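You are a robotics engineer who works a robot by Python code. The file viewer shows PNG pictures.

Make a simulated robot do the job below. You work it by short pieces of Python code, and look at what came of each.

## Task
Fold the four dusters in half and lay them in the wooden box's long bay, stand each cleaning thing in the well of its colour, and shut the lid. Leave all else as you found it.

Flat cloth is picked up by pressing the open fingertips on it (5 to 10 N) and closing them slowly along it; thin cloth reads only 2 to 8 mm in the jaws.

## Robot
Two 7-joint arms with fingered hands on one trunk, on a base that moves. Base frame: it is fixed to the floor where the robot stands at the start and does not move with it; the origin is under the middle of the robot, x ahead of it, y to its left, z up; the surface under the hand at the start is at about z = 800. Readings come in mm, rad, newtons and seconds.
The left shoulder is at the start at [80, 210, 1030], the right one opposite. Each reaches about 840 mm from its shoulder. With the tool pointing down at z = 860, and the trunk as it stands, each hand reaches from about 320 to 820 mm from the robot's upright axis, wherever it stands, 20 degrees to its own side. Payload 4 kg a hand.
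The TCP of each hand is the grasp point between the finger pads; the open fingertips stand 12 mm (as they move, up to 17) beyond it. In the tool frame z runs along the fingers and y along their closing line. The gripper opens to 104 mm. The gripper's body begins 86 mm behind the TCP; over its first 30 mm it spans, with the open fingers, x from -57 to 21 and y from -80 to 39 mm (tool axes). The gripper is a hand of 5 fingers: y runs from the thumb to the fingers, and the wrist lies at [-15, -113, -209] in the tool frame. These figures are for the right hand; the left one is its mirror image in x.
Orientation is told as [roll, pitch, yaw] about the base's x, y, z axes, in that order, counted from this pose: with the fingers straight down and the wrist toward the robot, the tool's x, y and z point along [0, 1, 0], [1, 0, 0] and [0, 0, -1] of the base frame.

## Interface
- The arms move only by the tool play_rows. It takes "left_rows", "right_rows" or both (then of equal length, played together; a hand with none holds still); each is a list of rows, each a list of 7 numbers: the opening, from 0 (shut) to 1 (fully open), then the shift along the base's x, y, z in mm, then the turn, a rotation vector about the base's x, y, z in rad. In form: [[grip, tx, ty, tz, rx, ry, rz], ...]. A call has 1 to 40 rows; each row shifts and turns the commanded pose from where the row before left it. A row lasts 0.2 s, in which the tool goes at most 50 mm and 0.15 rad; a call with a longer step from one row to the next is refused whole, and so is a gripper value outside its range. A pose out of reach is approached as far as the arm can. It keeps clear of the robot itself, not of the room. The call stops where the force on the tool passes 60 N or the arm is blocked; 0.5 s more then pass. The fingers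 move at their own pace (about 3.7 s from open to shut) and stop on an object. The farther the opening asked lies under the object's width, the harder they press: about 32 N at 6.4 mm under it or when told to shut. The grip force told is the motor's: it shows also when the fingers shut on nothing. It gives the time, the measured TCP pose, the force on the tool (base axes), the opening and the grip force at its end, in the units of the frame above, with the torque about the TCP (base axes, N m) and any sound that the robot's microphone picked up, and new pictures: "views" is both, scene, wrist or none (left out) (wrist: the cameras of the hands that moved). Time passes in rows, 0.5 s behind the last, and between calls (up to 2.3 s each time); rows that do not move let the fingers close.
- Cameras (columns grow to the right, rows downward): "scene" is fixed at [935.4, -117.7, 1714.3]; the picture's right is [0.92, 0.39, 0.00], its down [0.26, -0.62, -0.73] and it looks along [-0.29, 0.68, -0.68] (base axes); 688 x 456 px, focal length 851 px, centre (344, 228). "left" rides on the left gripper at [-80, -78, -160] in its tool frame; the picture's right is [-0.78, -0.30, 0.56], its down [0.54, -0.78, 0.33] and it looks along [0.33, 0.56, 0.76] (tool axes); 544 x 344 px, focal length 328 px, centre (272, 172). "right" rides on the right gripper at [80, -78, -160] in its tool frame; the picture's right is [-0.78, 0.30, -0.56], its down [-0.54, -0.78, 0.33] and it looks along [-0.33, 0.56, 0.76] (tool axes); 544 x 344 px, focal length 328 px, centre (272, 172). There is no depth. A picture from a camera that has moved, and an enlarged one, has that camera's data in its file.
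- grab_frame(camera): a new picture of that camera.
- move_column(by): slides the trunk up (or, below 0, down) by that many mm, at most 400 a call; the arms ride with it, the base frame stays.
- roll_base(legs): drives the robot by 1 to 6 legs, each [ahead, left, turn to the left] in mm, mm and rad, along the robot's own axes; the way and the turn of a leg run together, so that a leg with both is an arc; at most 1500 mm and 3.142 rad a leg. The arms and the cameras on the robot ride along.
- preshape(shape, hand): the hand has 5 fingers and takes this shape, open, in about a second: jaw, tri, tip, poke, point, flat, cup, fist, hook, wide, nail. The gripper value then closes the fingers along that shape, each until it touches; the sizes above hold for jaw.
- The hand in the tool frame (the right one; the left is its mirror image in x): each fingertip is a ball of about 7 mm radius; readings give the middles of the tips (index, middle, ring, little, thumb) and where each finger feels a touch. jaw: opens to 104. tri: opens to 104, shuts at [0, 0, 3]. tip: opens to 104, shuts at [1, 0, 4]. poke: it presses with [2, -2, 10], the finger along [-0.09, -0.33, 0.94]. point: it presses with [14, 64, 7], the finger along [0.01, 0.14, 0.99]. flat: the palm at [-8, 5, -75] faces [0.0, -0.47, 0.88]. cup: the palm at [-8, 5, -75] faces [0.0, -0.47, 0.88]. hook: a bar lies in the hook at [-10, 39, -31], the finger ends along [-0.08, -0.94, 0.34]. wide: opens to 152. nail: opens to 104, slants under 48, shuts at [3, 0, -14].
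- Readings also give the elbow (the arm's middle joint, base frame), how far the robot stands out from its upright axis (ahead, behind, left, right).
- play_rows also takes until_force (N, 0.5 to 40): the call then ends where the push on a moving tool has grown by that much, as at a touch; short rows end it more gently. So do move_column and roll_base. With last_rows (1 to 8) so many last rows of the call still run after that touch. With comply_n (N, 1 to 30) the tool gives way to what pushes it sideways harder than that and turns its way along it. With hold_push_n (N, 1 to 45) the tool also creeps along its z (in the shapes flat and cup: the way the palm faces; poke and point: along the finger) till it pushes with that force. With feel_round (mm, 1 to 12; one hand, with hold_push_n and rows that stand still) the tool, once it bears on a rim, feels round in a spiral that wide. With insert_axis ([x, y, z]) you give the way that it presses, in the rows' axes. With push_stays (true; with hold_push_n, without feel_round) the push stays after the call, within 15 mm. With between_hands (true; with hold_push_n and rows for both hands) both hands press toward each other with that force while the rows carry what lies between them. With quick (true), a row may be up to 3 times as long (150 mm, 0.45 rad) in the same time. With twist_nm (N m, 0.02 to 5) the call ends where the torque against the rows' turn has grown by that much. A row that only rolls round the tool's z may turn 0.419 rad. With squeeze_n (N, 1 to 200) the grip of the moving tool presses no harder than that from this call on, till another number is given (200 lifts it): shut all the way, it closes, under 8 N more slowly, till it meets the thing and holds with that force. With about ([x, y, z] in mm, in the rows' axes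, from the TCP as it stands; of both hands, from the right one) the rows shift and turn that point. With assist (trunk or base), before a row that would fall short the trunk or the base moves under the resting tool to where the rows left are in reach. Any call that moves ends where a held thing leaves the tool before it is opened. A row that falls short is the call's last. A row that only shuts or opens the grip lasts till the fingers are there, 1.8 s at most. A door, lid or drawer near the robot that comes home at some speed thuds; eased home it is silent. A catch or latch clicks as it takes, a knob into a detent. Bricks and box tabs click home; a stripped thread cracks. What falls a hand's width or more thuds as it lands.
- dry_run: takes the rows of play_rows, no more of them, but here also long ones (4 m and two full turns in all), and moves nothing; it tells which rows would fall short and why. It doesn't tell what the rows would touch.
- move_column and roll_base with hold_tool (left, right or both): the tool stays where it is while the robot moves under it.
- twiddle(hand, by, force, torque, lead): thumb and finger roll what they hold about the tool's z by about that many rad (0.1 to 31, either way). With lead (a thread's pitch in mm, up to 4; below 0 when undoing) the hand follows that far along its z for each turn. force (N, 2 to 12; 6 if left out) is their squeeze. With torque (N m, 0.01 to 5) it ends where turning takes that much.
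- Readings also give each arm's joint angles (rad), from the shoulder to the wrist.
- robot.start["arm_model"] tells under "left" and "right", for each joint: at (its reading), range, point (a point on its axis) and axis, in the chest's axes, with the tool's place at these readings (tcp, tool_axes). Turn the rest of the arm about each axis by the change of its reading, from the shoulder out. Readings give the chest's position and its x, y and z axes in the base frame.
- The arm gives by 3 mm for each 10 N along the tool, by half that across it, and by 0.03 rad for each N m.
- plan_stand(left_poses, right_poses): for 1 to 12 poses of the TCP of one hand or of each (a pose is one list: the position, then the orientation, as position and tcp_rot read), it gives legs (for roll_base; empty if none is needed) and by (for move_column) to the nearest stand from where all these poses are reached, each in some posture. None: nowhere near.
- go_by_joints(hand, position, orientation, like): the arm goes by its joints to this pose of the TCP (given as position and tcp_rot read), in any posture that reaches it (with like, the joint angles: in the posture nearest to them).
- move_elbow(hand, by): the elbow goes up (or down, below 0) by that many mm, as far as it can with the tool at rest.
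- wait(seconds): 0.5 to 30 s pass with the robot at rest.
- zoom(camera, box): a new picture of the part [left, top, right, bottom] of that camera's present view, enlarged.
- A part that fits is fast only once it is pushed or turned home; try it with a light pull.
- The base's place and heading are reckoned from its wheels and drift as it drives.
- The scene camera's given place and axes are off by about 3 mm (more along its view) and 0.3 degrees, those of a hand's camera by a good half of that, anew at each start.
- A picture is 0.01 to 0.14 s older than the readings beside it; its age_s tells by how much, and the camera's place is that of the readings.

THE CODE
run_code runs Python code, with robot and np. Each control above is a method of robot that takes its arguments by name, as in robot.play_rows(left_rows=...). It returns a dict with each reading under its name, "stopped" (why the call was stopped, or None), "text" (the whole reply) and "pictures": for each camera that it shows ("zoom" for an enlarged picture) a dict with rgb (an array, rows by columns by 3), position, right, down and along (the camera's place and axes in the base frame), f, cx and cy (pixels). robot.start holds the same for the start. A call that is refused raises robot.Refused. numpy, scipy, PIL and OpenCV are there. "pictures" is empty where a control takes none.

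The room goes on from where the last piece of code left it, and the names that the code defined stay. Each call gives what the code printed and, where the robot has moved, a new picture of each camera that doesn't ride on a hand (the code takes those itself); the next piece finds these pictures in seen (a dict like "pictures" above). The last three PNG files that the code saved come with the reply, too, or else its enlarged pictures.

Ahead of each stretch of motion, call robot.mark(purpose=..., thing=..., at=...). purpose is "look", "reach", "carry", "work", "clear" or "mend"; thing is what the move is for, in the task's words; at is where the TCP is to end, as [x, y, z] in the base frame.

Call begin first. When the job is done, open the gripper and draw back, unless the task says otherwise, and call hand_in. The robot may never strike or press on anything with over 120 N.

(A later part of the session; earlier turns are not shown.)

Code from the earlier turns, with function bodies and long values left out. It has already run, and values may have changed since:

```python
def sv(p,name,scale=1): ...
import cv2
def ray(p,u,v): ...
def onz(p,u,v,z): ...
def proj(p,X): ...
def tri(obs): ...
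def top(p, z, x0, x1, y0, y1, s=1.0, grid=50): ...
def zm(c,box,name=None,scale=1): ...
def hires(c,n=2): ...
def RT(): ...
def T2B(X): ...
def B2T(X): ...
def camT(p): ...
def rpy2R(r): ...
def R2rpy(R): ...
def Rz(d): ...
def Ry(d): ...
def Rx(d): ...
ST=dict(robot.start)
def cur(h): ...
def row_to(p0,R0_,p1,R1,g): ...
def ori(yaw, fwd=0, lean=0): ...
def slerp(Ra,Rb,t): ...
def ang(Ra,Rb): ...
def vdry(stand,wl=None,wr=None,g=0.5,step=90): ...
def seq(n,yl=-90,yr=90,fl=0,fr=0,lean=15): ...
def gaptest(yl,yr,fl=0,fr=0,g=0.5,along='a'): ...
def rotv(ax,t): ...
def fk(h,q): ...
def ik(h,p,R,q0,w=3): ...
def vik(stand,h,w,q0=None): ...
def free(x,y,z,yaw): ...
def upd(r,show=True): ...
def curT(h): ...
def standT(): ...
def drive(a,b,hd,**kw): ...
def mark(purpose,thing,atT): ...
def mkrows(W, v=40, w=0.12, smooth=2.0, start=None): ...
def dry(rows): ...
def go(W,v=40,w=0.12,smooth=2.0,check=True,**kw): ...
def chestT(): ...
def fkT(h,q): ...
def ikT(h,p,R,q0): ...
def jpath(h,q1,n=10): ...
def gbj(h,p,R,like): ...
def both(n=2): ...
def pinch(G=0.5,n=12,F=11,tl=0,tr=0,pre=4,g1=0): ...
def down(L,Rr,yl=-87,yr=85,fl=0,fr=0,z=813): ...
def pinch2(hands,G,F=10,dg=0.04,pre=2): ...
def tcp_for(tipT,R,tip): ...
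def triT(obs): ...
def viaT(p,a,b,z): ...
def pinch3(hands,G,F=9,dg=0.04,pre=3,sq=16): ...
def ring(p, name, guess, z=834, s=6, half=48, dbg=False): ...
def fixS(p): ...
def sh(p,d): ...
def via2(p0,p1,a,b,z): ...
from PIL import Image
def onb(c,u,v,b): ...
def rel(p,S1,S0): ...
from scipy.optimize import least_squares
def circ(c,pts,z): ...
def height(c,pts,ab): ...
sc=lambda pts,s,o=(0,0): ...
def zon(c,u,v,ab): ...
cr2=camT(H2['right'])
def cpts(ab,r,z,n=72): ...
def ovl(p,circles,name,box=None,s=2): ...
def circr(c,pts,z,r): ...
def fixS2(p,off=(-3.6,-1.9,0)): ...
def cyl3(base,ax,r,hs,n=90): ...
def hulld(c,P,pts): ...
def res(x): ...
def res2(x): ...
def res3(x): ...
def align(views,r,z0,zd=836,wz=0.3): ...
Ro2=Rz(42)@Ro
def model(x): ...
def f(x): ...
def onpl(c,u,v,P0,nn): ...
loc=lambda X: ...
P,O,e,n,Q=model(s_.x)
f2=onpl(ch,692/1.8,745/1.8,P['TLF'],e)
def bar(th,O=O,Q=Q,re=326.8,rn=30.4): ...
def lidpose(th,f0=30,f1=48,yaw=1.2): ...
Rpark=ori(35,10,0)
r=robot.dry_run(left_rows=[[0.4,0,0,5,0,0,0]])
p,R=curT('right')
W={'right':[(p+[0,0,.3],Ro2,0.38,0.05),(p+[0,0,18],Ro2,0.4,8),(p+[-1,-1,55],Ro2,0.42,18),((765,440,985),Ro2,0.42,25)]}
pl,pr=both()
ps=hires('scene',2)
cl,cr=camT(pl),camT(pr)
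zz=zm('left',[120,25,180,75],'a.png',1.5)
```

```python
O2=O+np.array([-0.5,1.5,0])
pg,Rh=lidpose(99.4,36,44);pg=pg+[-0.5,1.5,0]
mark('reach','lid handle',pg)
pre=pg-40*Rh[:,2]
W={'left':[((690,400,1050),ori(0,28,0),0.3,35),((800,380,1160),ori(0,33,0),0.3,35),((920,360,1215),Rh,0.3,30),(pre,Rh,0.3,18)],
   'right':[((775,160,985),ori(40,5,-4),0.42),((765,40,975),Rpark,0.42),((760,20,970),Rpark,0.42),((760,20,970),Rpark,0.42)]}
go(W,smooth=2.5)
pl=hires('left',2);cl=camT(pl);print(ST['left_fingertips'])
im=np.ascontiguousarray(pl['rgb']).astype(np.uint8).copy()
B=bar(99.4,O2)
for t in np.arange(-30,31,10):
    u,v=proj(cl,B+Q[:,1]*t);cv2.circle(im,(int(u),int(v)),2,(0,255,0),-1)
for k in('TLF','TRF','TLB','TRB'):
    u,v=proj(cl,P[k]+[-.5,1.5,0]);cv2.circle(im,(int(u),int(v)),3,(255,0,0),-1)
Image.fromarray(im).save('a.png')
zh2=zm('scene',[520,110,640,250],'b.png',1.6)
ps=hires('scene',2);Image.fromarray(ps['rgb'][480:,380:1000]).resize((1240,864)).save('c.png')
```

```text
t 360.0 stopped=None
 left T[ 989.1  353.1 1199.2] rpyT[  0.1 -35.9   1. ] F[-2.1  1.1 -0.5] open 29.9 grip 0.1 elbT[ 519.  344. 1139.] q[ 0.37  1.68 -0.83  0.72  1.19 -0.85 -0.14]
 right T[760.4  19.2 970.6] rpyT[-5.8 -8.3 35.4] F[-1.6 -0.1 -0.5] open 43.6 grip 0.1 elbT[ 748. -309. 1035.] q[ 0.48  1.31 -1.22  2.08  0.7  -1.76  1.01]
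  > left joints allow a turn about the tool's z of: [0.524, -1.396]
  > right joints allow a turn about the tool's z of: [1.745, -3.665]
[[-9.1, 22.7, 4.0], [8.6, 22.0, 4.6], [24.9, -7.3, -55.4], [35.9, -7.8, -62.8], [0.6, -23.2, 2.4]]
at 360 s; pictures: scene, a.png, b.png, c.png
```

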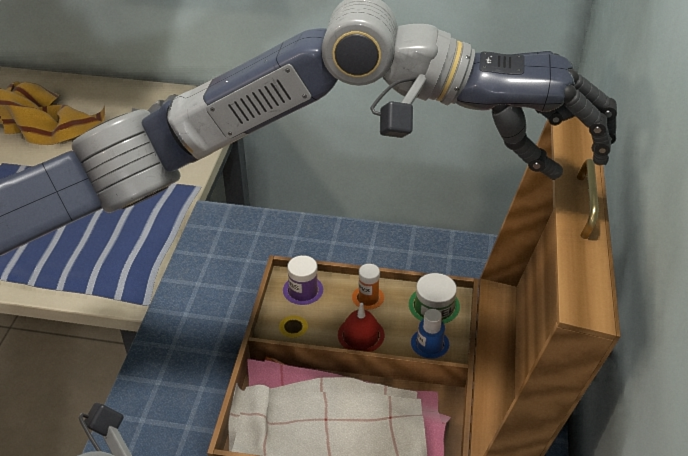

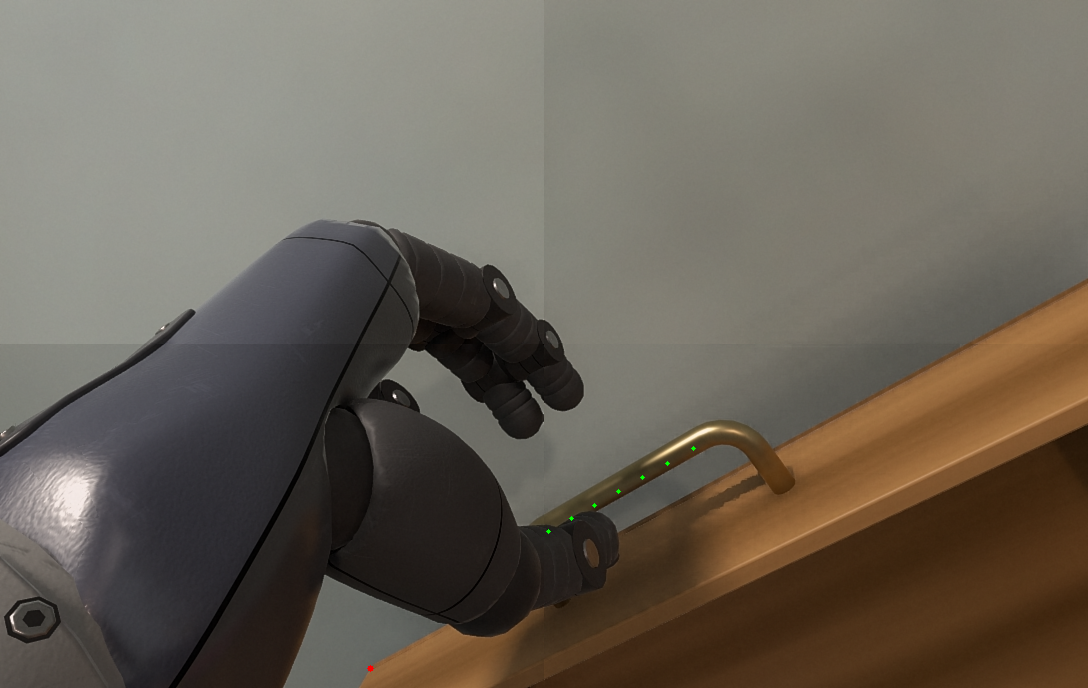

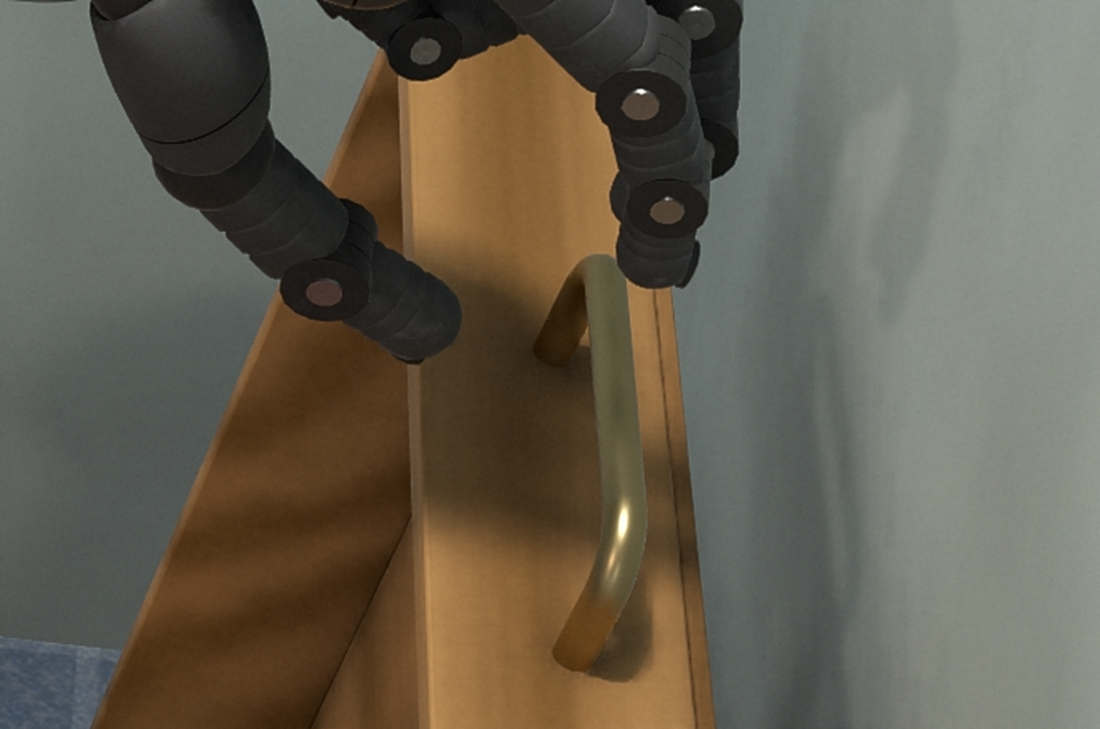

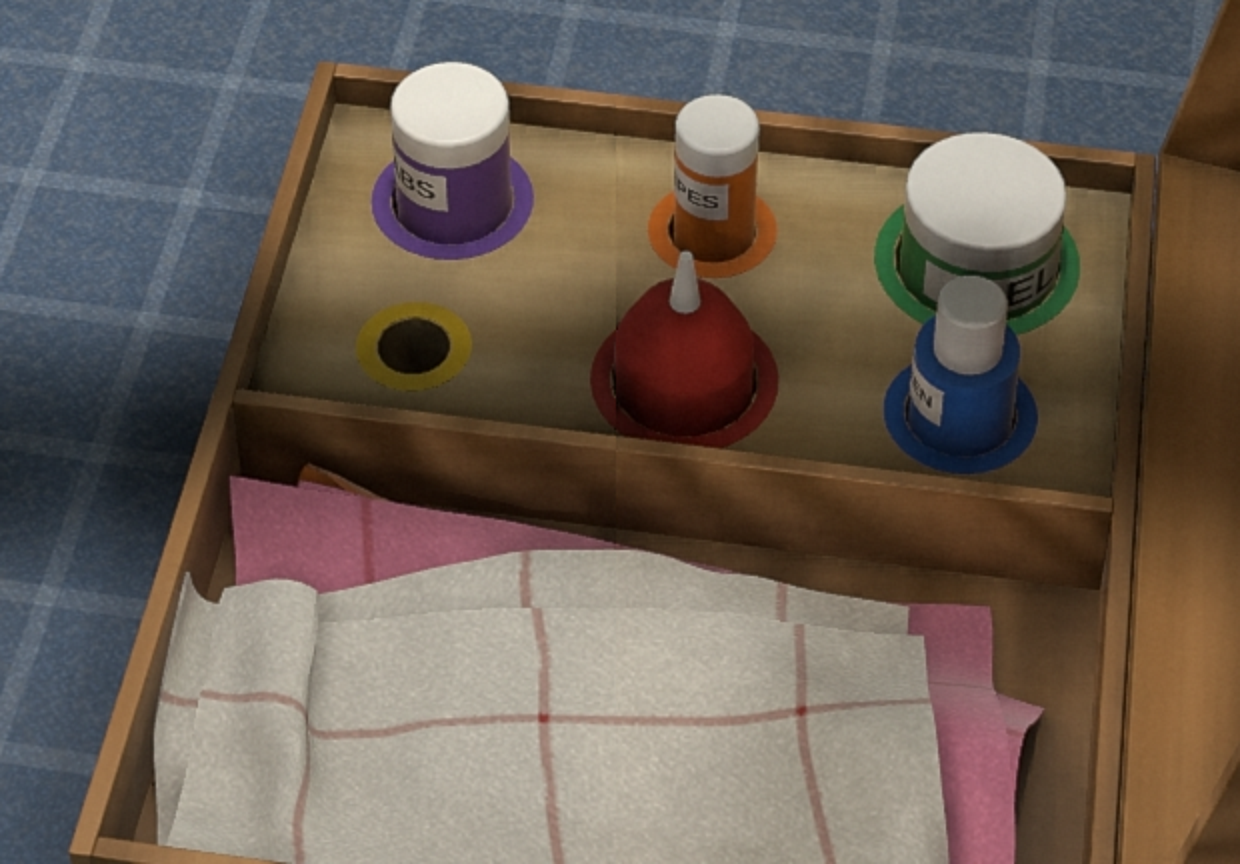

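```python
c2=camT(fixS2(zh2,(-4.3,0.5,0)));yb=Q[:,1]
def dline(c,u,v,X):
    o_,d=ray(c,u,v);nn=np.cross(d,yb);nn/=np.linalg.norm(nn);return (X-o_)@nn
ob=[(cl,690,440),(cl,640,467),(cl,590,496),(c2,607/1.6,310/1.6),(c2,615/1.6,390/1.6),(c2,622/1.6,460/1.6)]
s2=least_squares(lambda x:[dline(c,u,v,np.array([x[0],353,x[1]])) for c,u,v in ob],[1011,1167]);print(s2.x.round(1),s2.fun.round(2),B.round(1))
print('right foot',triT([(pl,784,483),(fixS2(zh2,(-4.3,0.5,0)),575/1.6,656/1.6)]),f2.round(1))
p,R=curT('left')
for i,(u,v) in ((0,(655,258)),(4,(425,320))):
    X=p+R@np.array(ST['left_fingertips'][i]);print(X.round(1),(proj(c2,X)*1.6).round(),(u,v))
```

```text
[1009.8 1172. ] [ 0.31 -0.18 -0.13  0.23 -0.01 -0.22] [1010.9  354.6 1167.4]
right foot (array([1006.8,  307.5, 1143.4]), array([0.1, 0.1])) [1007.8  308.6 1141.2]
[1010.   344.4 1209.3] [659. 258.] (655, 258)
[ 971.7  353.4 1183.6] [421. 313.] (425, 320)
at 360 s; pictures: none, as the robot has not moved
```

```python
O2=np.array([927.6,351.3,851.]);RE,RN=328.2,29.5
def lidpose(th,f0=34,f1=48,dz=1.5):
    fw=f1+(f0-f1)*th/99.4;R_=Rz(1.2)@ori(0,fw,0);return bar(th,O2,Q,RE,RN)+R_[:,2]*dz,R_
pg,Rh=lidpose(99.4);print(pg.round(1),lidpose(0)[0].round(1))
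W={'left':[(pg-18*Rh[:,2],Rh,0.2,6),(pg,Rh,0.2,5)]}
arc=[(*lidpose(t),0) for t in np.linspace(99.4,0,26)[1:]]
print(dry(mkrows({'left':W['left']+arc},v=25,smooth=1)))
mark('reach','lid handle',pg)
go(W,smooth=1,until_force=6)
pl=hires('left',2);sv(pl,'a.png');zh2=zm('scene',[520,110,640,250],'b.png',1.6)
```

```text
[1011.1  354.6 1168.7] [600.6 345.9 879.5]
every row is in reach
t 362.5 stopped=None
 left T[1010.6  354.7 1168.7] rpyT[  0.2 -34.    1. ] F[-0.7 -1.1  0.5] open 19.4 grip 0.0 elbT[ 535.  330. 1135.] q[ 0.3   1.66 -0.83  0.59  1.2  -0.82 -0.22]
 right T[760.5  19.2 970.5] rpyT[-5.8 -8.3 35.4] F[-1.3 -0.  -0.4] open 43.6 grip 0.0 elbT[ 748. -309. 1035.] q[ 0.48  1.31 -1.22  2.08  0.7  -1.76  1.01]
  > left joints allow a turn about the tool's z of: [0.349, -1.222]
at 363 s; pictures: scene, a.png, b.png
```

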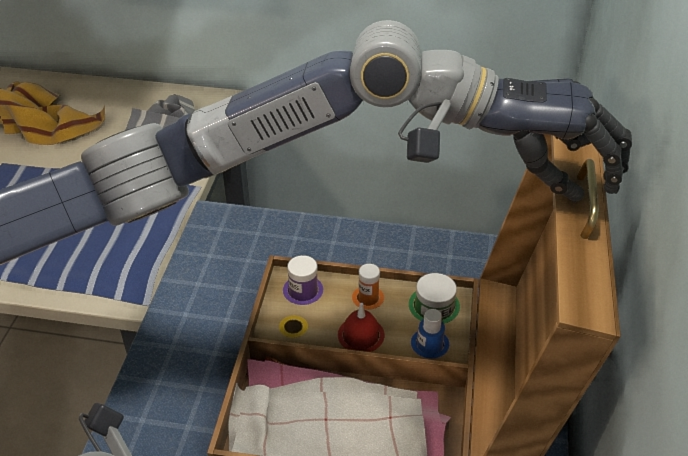

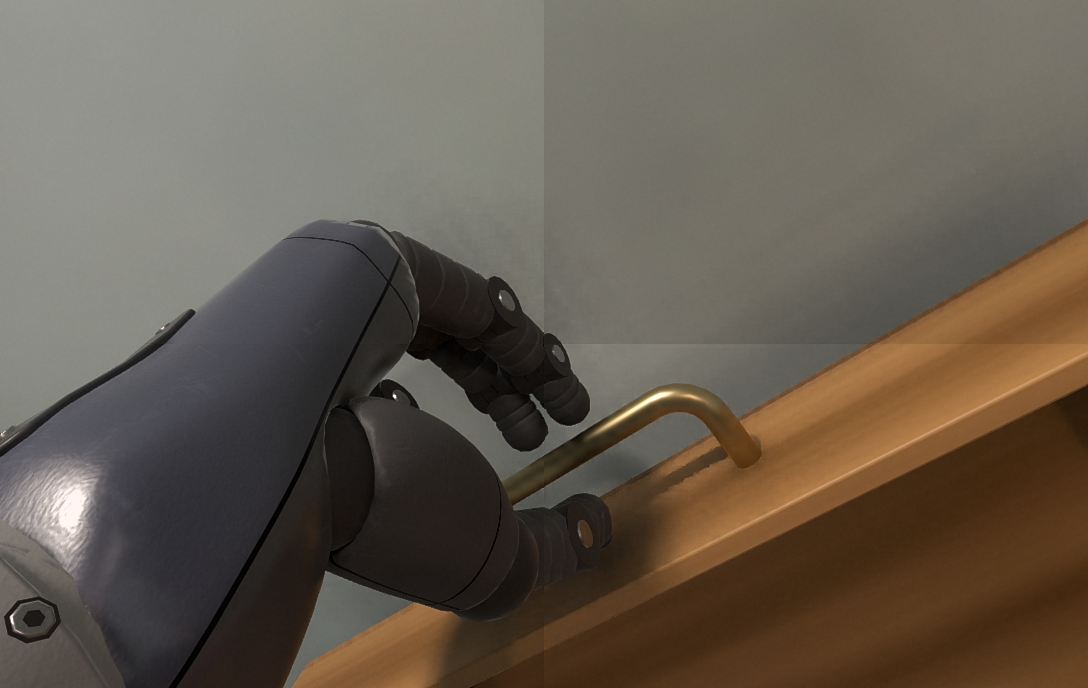

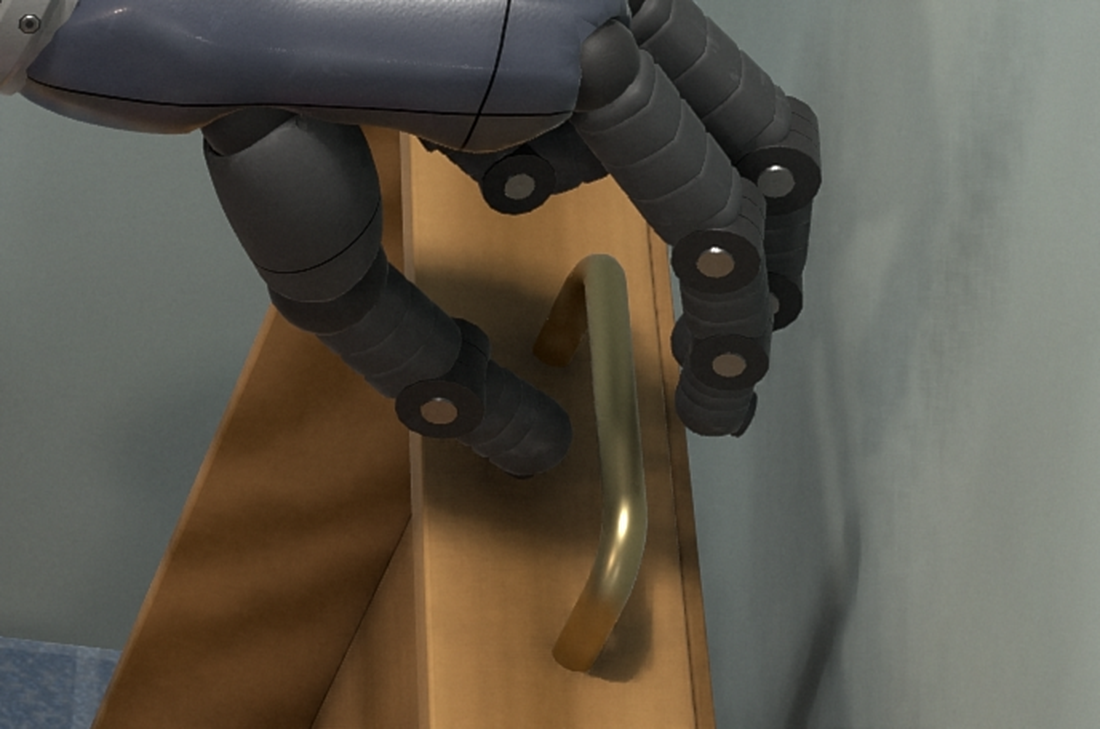

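```python
mark('work','lid',lidpose(0)[0])
upd(robot.play_rows(left_rows=[[0,0,0,0,0,0,0]]*2,squeeze_n=7));print(ST['left_fingertips'])
assert ST['left_grip_force']>3
arc=[(*lidpose(t),0) for t in np.linspace(99.4,88,4)[1:]]
go({'left':arc},v=8,smooth=1.5,until_force=14);print(ST['left_fingertips'])
pl=hires('left',2);sv(pl,'a.png');ps=hires('scene',2);sv(ps,'b.png')
```

```text
t 364.9 stopped=None
 left T[1010.7  354.7 1167.7] rpyT[  0.2 -33.8   1.1] F[-1.3 -1.8 -0.4] open 1.1 grip 6.9 elbT[ 535.  330. 1135.] q[ 0.3   1.66 -0.83  0.6   1.19 -0.82 -0.21]
 right T[760.8  19.5 970.3] rpyT[-5.8 -8.3 35.4] F[-1.4 -0.2 -0.5] open 43.6 grip 0.0 elbT[ 748. -309. 1035.] q[ 0.48  1.31 -1.22  2.09  0.7  -1.76  1.01]
  > left_mean force: [-0.5, -1.72, 0.77]
  > left_touch: [[-8.6, 3.1, 1.6], [9.6, 2.6, 1.0], -, -, [0.2, -3.5, 0.6]]
  > right_mean force: [-1.36, -0.34, -0.39]
  > left joints allow a turn about the tool's z of: [0.349, -1.222]
[[-8.7, 7.1, 4.4], [8.9, 7.9, 4.0], [25.4, -5.8, -64.5], [36.9, -6.4, -70.1], [-0.3, -9.3, 3.1]]
t 368.5 stopped=stopped in row 10 (left hand): the held thing left the tool; the commanded pose is now the measured one
 left T[ 947.1  352.2 1186.8] rpyT[ -0.4 -36.5   1.5] F[-0.7 -1.1 -0.8] open 0.0 grip 3.0 elbT[ 485.  374. 1112.] q[ 0.52  1.59 -0.85  1.    1.15 -0.89  0.01]
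 right T[760.8  19.7 970.2] rpyT[-5.8 -8.2 35.4] F[-0.9  2.8  0.9] open 43.6 grip 0.1 elbT[ 749. -308. 1035.] q[ 0.48  1.31 -1.21  2.08  0.7  -1.76  1.01]
  > left joints allow a turn about the tool's z of: [0.873, -1.745]
  > stopped in row 10 (left hand): the held thing left the tool; the commanded pose is now the measured one
[[-8.4, 6.8, 4.6], [9.0, 7.2, 3.7], [24.9, -5.9, -62.6], [35.5, -6.1, -68.0], [-0.1, -3.7, 1.6]]
at 369 s; pictures: scene, a.png, b.png
```

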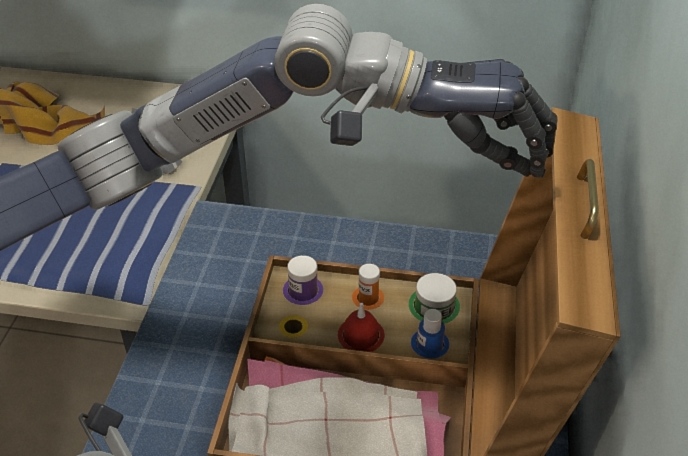

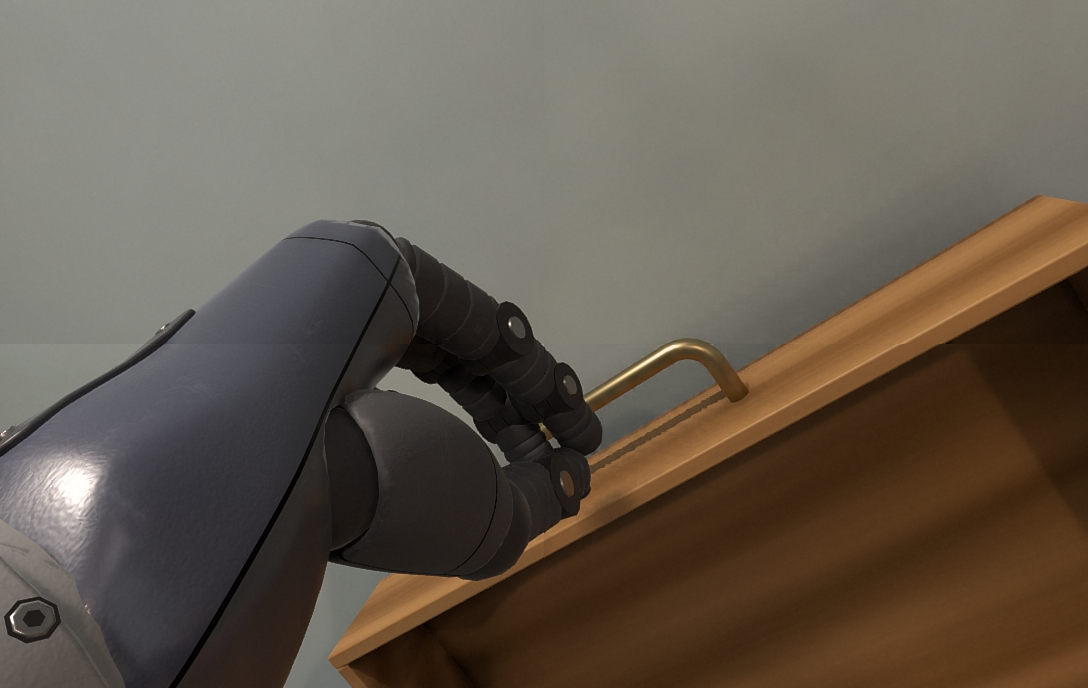

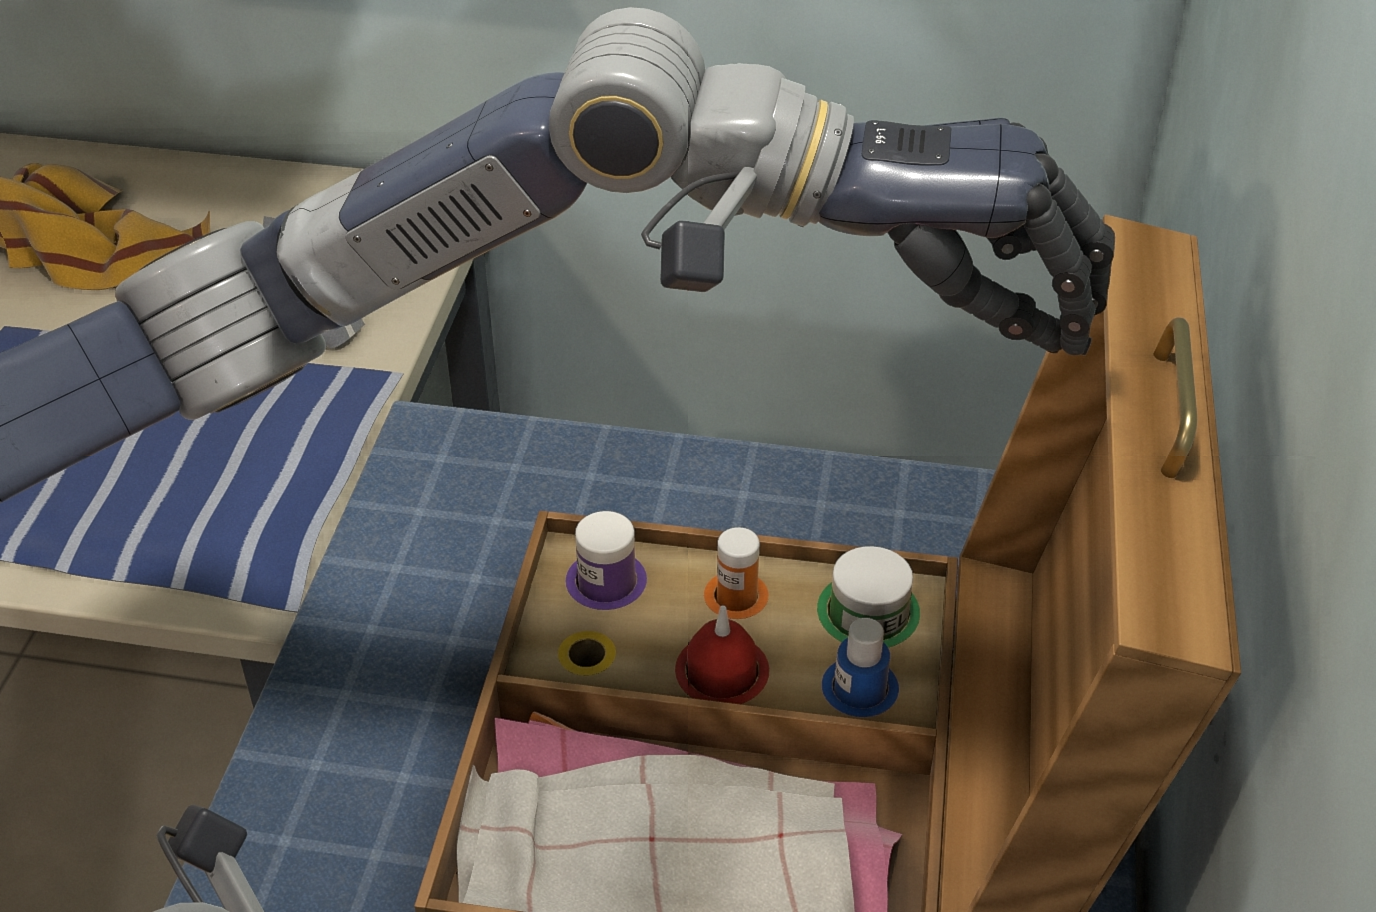

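```python
print({k:v for k,v in ST.items() if k.startswith(('chest','trunk','robot x','stands'))})
print(lidpose(88)[0].round(1),curT('left')[0].round(1),np.degrees(R2rpy(lidpose(88)[1])).round(1))
rows=mkrows({'left':arc},8,0.12,1.5,start={'left':(np.array([1010.7,354.7,1167.7]),ori(1.1,33.8,0))})['left_rows'];print(np.round(rows,2));print(np.sum(rows,0).round(1))
print([x[0].round(1) for x in arc])
```

```text
{'trunk travel left (down, up)': [-494.0, 346.0], 'robot x, y, heading': [322.5, -25.5, 0.597], 'stands out': [780.0, 270.0, 450.0, 430.0], 'chest position': [328.1, -20.6, 1118.5], 'chest axes': [[0.8263, 0.5631, -0.0034], [-0.5632, 0.8264, -0.0005], [0.0025, 0.0024, 1.0]]}
[ 946.5  353.2 1178.8] [ 947.1  352.2 1186.8] [  0.  -35.6   1.2]
[[ 0.   -2.43 -0.62  0.7   0.   -0.    0.  ]
 [ 0.   -6.55 -1.67  1.88  0.   -0.    0.  ]
 [ 0.   -7.18 -1.83  2.05  0.   -0.    0.  ]
 [ 0.   -7.27 -1.83  1.66  0.   -0.    0.  ]
 [ 0.   -7.37 -1.83  1.22  0.   -0.    0.  ]
 [ 0.   -7.38 -1.83  1.16  0.   -0.   -0.  ]
 [ 0.   -7.41 -1.84  0.9   0.   -0.   -0.  ]
 [ 0.   -7.44 -1.84  0.68  0.   -0.    0.  ]
 [ 0.   -6.78 -1.68  0.62  0.   -0.    0.  ]
 [ 0.   -2.52 -0.62  0.23  0.   -0.    0.  ]]
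[  0.  -62.3 -15.6  11.1   0.   -0.    0. ]
[array([ 989.8,  354.1, 1173.5]), array([ 968.2,  353.7, 1176.9]), array([ 946.5,  353.2, 1178.8])]
at 369 s; pictures: none, as the robot has not moved
```

```python
DZ=5.5
pg,Rh=lidpose(99.4,dz=DZ)
mark('mend','lid handle',pg)
W={'left':[(pg-34*Rh[:,2]+[-12,0,-2],Rh,0.19,9),(pg-20*Rh[:,2],Rh,0.19,8),(pg,Rh,0.19,5)]}
go(W,smooth=1,until_force=7)
pl=hires('left',2);sv(pl,'a.png');zh2=zm('scene',[520,110,640,250],'b.png',1.6);print(ST['left_fingertips'])
```

```text
t 373.1 stopped=None
 left T[1014.3  354.5 1163.2] rpyT[  0.3 -33.8   1.1] F[-2.  -0.3  0.6] open 19.8 grip 0.0 elbT[ 538.  326. 1133.] q[ 0.28  1.66 -0.83  0.57  1.19 -0.81 -0.23]
 right T[760.5  19.2 970.5] rpyT[-5.8 -8.3 35.4] F[-0.6  2.5  0.5] open 43.6 grip 0.1 elbT[ 749. -308. 1035.] q[ 0.48  1.31 -1.21  2.08  0.7  -1.76  1.01]
  > left joints allow a turn about the tool's z of: [0.349, -1.222]
[[-7.5, 16.7, 3.6], [9.0, 17.1, 3.9], [25.1, -6.6, -54.8], [35.9, -7.6, -62.6], [0.1, -17.9, 2.2]]
at 373 s; pictures: scene, a.png, b.png
```

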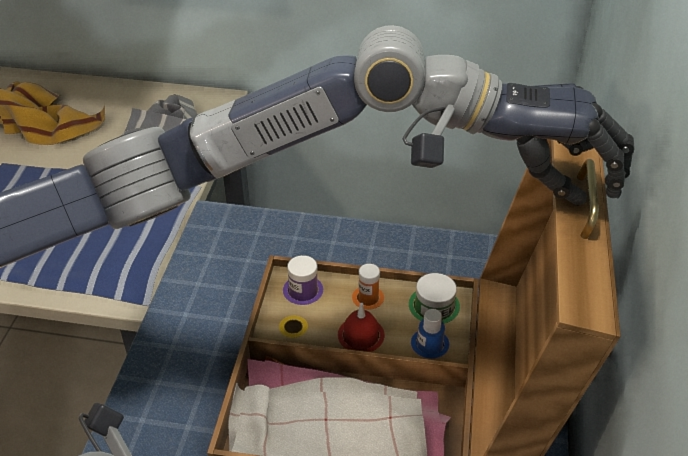

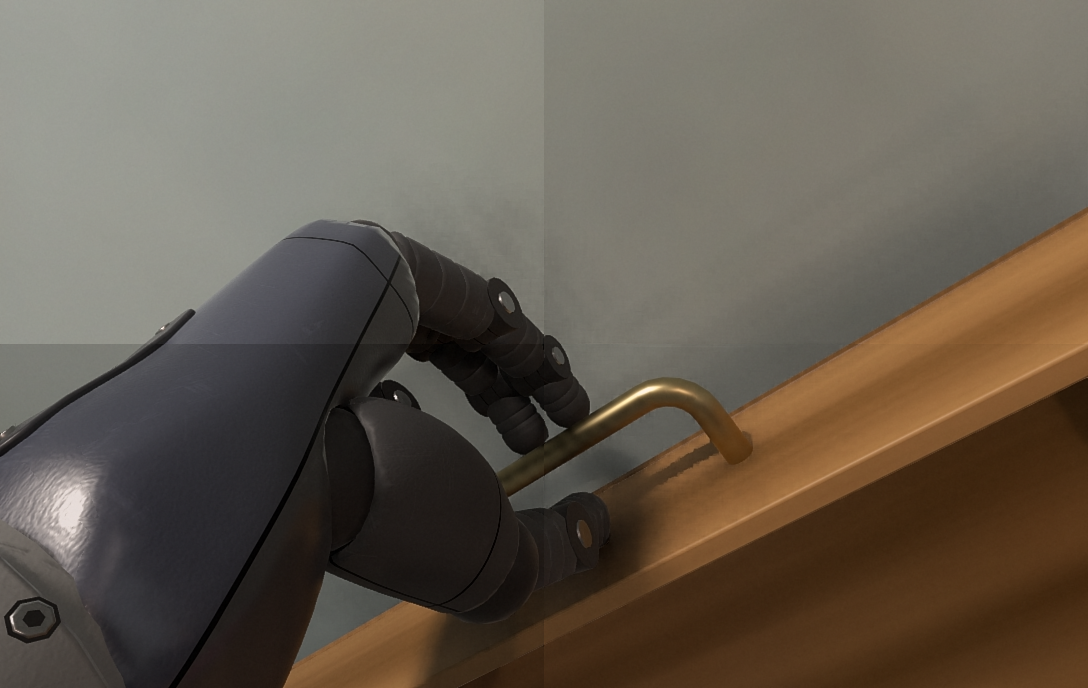

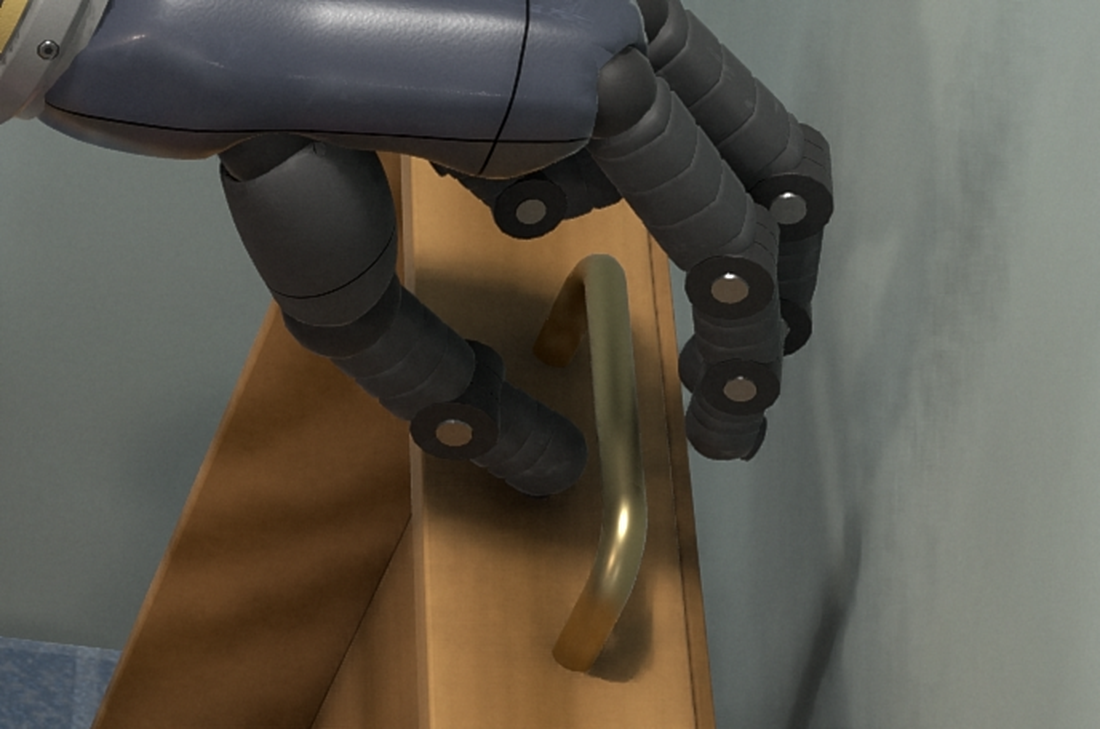

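```python
mark('work','lid',lidpose(0)[0])
upd(robot.play_rows(left_rows=[[0,0,0,0,0,0,0]]*3,squeeze_n=18));print(ST['left_fingertips'])
DZ=7.0
arc=[(*lidpose(t,dz=DZ),0) for t in (97.5,95.5)]
rows=mkrows({'left':arc},v=5,smooth=1);rows['left_rows']+=[[0,0,0,0,0,0,0]]*3
upd(robot.play_rows(**rows,until_force=14));print(ST['left_fingertips'],arc[-1][0].round(1))
pl=hires('left',2);sv(pl,'a.png');ps=hires('scene',2);sv(ps,'b.png')
```

```text
t 374.9 stopped=None
 left T[1014.9  354.2 1160.3] rpyT[  0.2 -33.7   1.1] F[-4.1 -2.  -0.3] open 0.0 grip 18.3 elbT[ 537.  327. 1132.] q[ 0.29  1.66 -0.83  0.58  1.19 -0.81 -0.22]
 right T[760.9  19.4 970.4] rpyT[-5.8 -8.3 35.4] F[-0.8  2.5  0.5] open 43.6 grip 0.0 elbT[ 749. -308. 1035.] q[ 0.48  1.31 -1.21  2.08  0.7  -1.77  1.01]
  > left_mean force: [-2.64, -1.3, 0.71]
  > left_touch: [[-7.4, 2.1, -2.4], [7.4, 1.2, -1.6], -, -, [0.1, -1.4, -3.7]]
  > right_mean force: [-1.25, 2.31, 0.44]
  > left joints allow a turn about the tool's z of: [0.349, -1.222]
[[-7.8, 4.3, 2.7], [9.0, 2.0, 1.8], [24.5, -7.3, -60.9], [36.1, -7.2, -67.9], [-0.9, -4.7, 1.7]]
t 376.9 stopped=None
 left T[ 991.8  356.1 1171.4] rpyT[ -0.4 -34.6   1.5] F[ -2.4   1.  -11.9] open 0.0 grip 17.9 elbT[ 517.  348. 1127.] q[ 0.38  1.65 -0.87  0.74  1.2  -0.84 -0.12]
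 right T[761.   20.4 970.2] rpyT[-5.8 -8.2 35.4] F[-1.6  3.3 -0.1] open 43.6 grip 0.0 elbT[ 749. -307. 1034.] q[ 0.48  1.32 -1.2   2.08  0.71 -1.77  1.01]
  > left_mean force: [-2.65, -0.21, -11.95]
  > left_touch: [[-8.0, 0.4, -3.5], [5.6, 0.5, -2.4], -, -, [0.2, -3.6, -4.0]]
  > right_mean force: [-2.51, 2.9, -0.22]
  > left joints allow a turn about the tool's z of: [0.524, -1.396]
[[-8.9, 3.8, 3.3], [8.5, 0.9, 1.2], [24.6, -3.9, -64.9], [37.2, -5.9, -69.7], [0.2, -6.1, 1.2]] [ 992.3  354.2 1169.1]
at 377 s; pictures: scene, a.png, b.png
```

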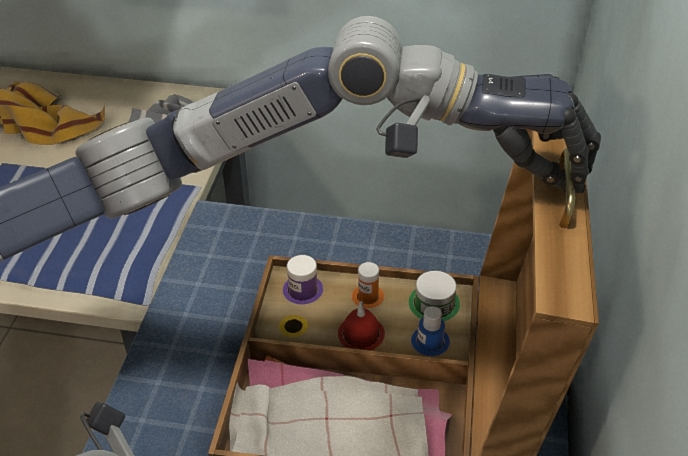

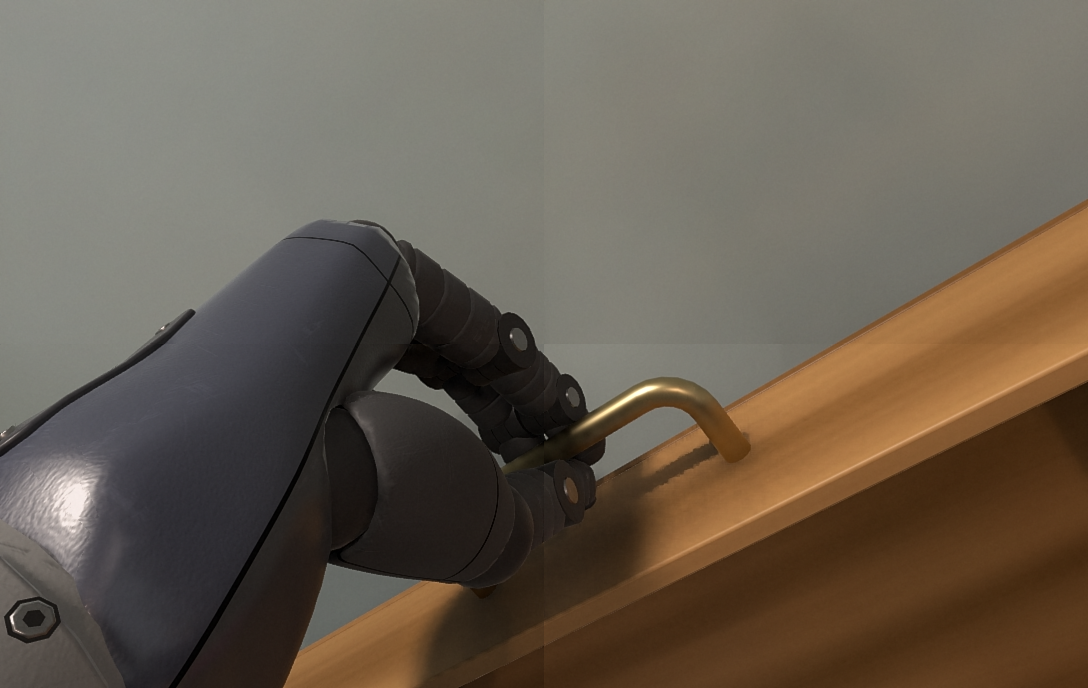

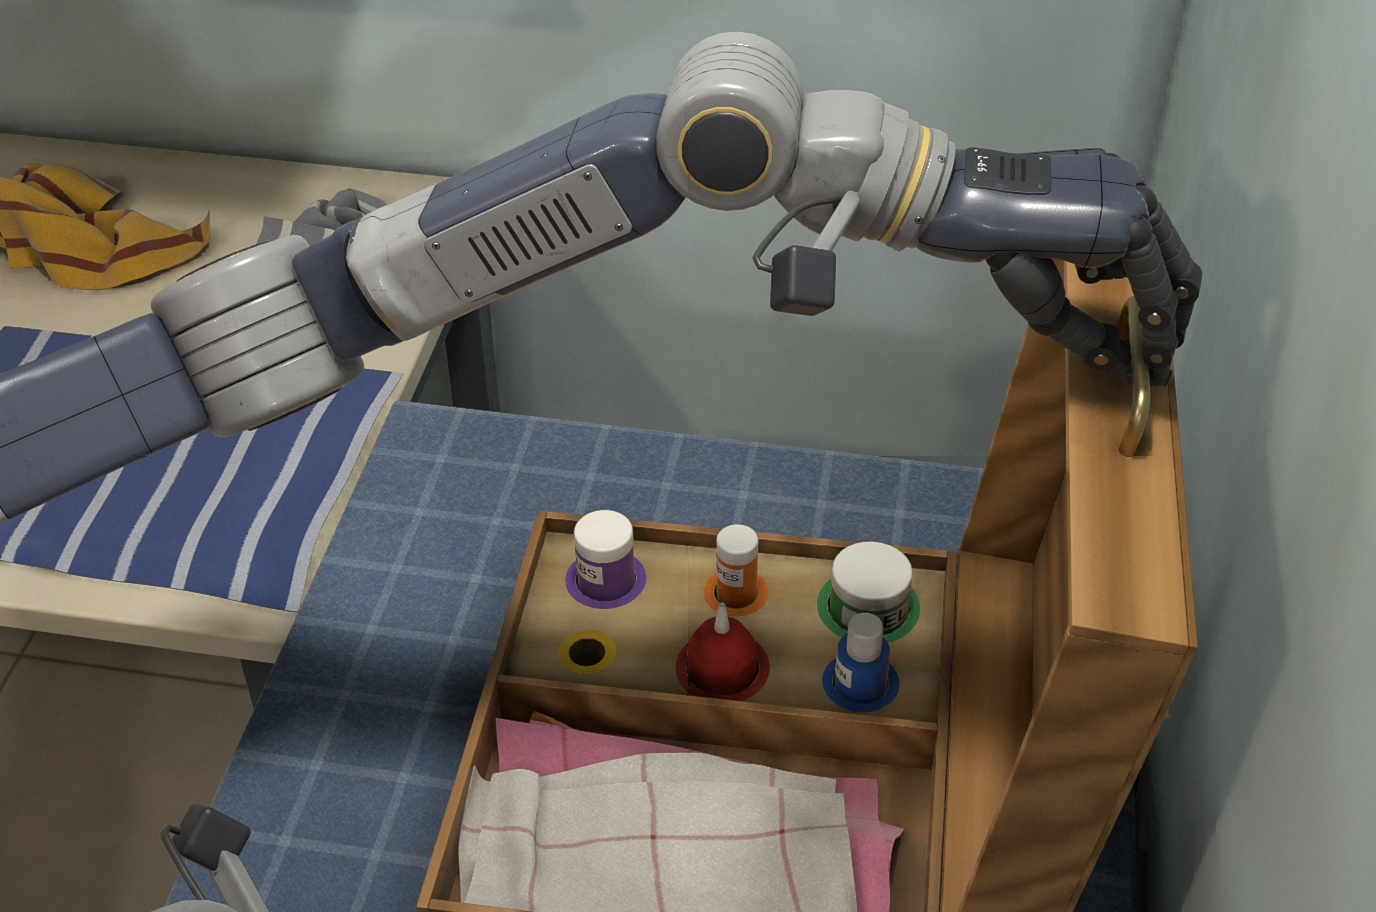

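```python
O2=np.array([927.6,351.3,850.]);RE,RN=324.8,30.4;DZ=7.7
CMD=(np.array([990.8,354.6,1174.2]),Rz(1.2)@ori(0,34.85,0))
def swing(ths,v,smooth=2,still=3,**kw):
    global CMD
    arc=[(*lidpose(t,dz=DZ),0) for t in ths]
    rows=mkrows({'left':arc},v=v,smooth=smooth,start={'left':CMD});t=dry(rows);assert 'every row is in reach' in t,t
    rows['left_rows']+=[[0,0,0,0,0,0,0]]*still
    r=upd(robot.play_rows(**rows,**kw));CMD=arc[-1][:2];print('cmd',CMD[0].round(1),ST['left_fingertips']);return r
swing([94,91,87,83,79],v=7)
pl=hires('left',2);sv(pl,'a.png');ps=hires('scene',2);sv(ps,'b.png')
```

```text
t 380.8 stopped=None
 left T[ 900.7  352.  1166.4] rpyT[ -0.2 -36.6   1.6] F[ 0.  -0.4 -2.3] open 0.0 grip 18.2 elbT[ 447.  395. 1083.] q[ 0.66  1.5  -0.85  1.26  1.11 -0.93  0.1 ]
 right T[760.7  19.5 970.4] rpyT[-5.8 -8.3 35.4] F[-1.8  2.7 -0.9] open 43.6 grip 0.1 elbT[ 749. -308. 1034.] q[ 0.48  1.31 -1.21  2.08  0.7  -1.77  1.01]
  > left_mean force: [0.03, -0.64, -2.34]
  > left_touch: [[-8.8, 5.9, -11.0], -, -, -, -]
  > right_mean force: [-2.18, 2.06, -0.8]
  > left joints allow a turn about the tool's z of: [1.222, -2.269]
cmd [ 900.1  352.2 1168.5] [[-6.8, 4.1, 3.5], [11.8, 0.2, 1.3], [24.6, -3.9, -64.9], [37.2, -5.9, -69.7], [-0.2, -2.4, 0.7]]
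at 381 s; pictures: scene, a.png, b.png
```

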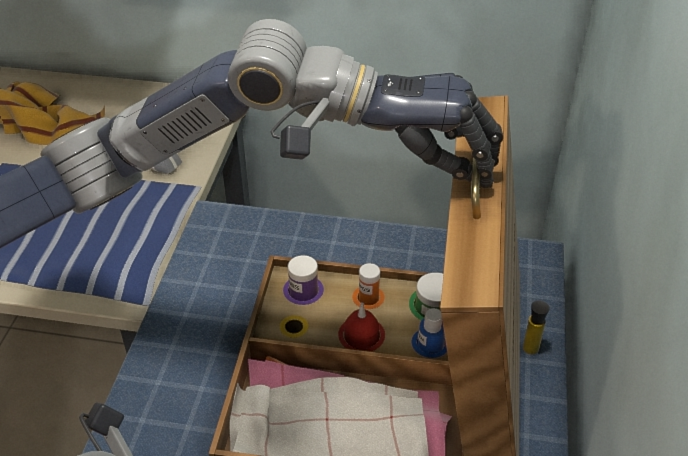

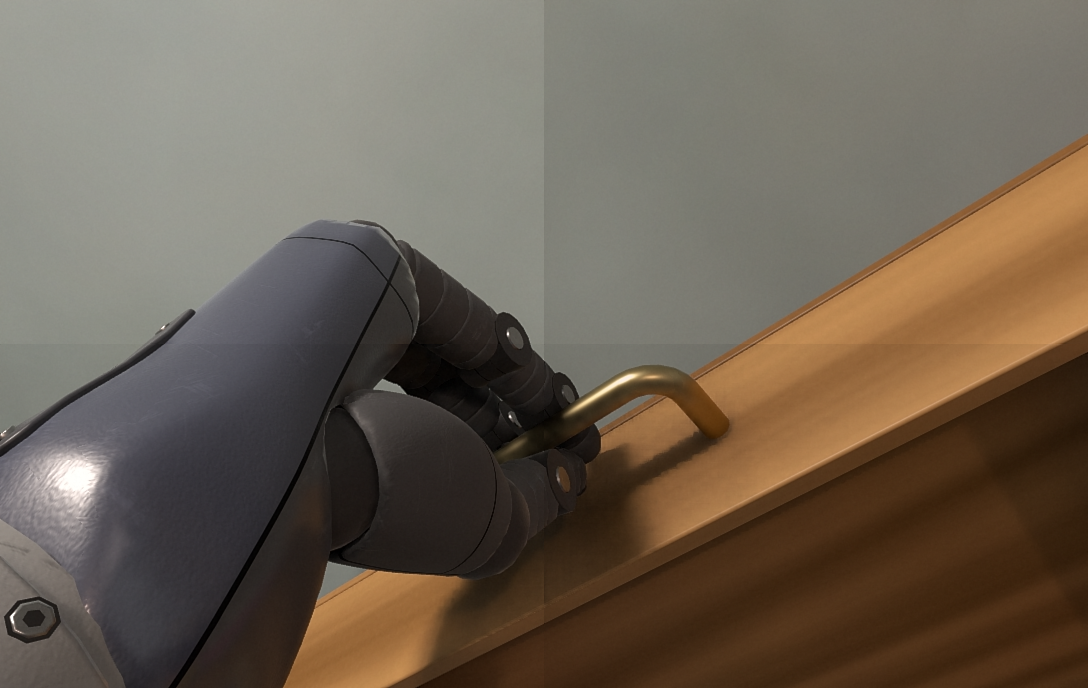

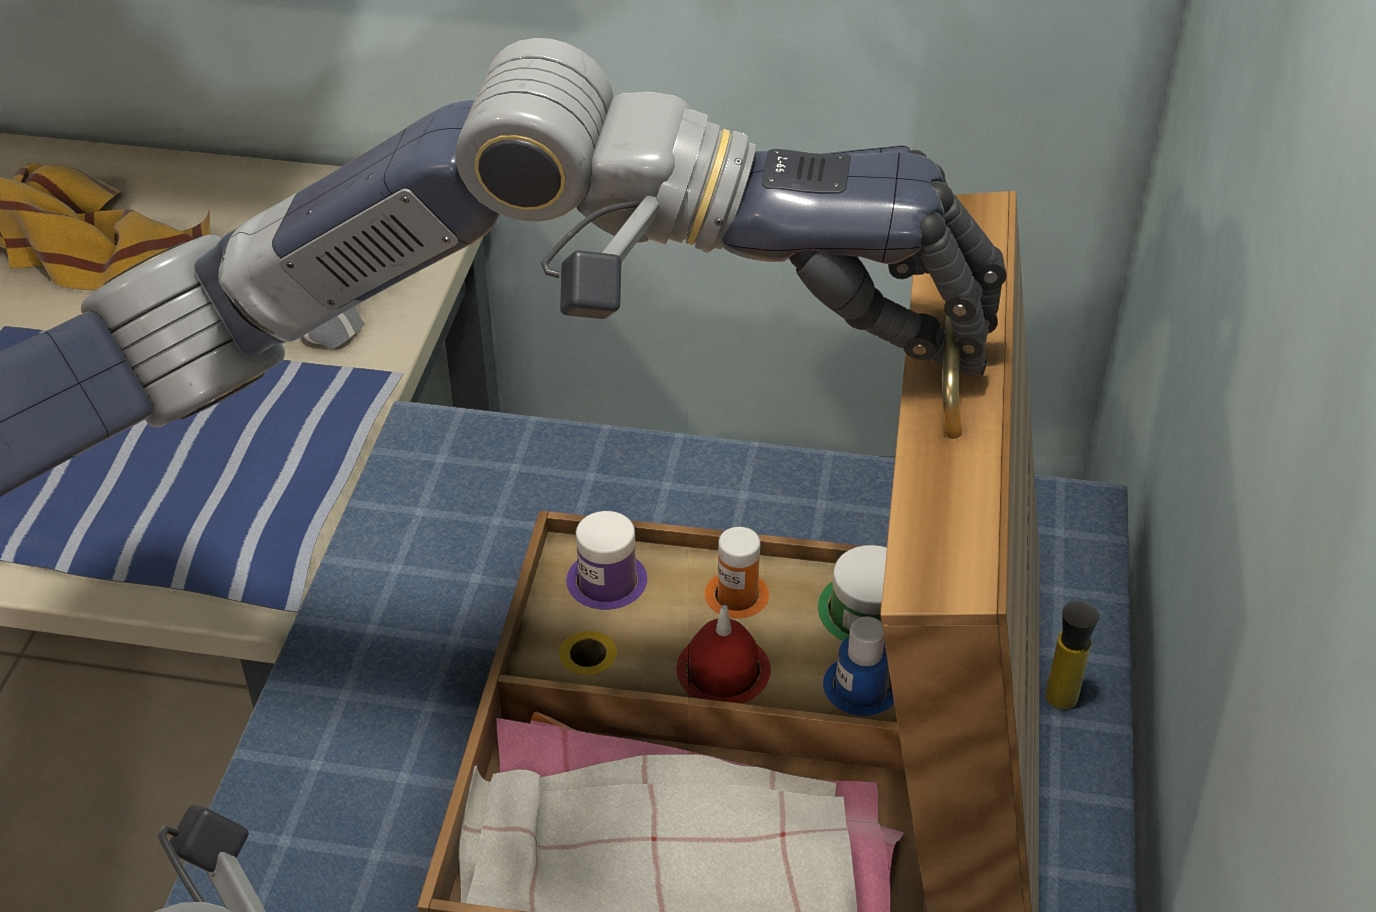

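```python
zy=zm('scene',[500,290,576,366],'a.png',1.8)
def fixS3(p): return fixS2(p,(-4.3,0.5,0))
cs=camT(fixS3(ps))
def line2(c,u,v):
    o_,d=ray(c,u,v);return o_[:2],d[:2]/np.linalg.norm(d[:2])
def cross2(l1,l2):
    t=np.linalg.solve(np.c_[l1[1],-l2[1]],l2[0]-l1[0]);return l1[0]+l1[1]*t[0]
for sp in[(1186,10),(1140,220),(1092,440)]:
    for rp in[(555,218),(810,0)]: print(cross2(line2(cs,*sp),line2(cr2,*rp)).round(),end=' ')
print()
print('table edge',onz(cs,1127,487,800).round(1),onz(cs,1135,900,800).round(1))
```

```text
[1061. 1004.] [1063. 1020.] [1061. 1005.] [1063. 1021.] [1063. 1008.] [1065. 1025.] 
table edge [1049.1  661.7  800. ] [1051.2  293.5  800. ]
at 381 s; pictures: a.png
```

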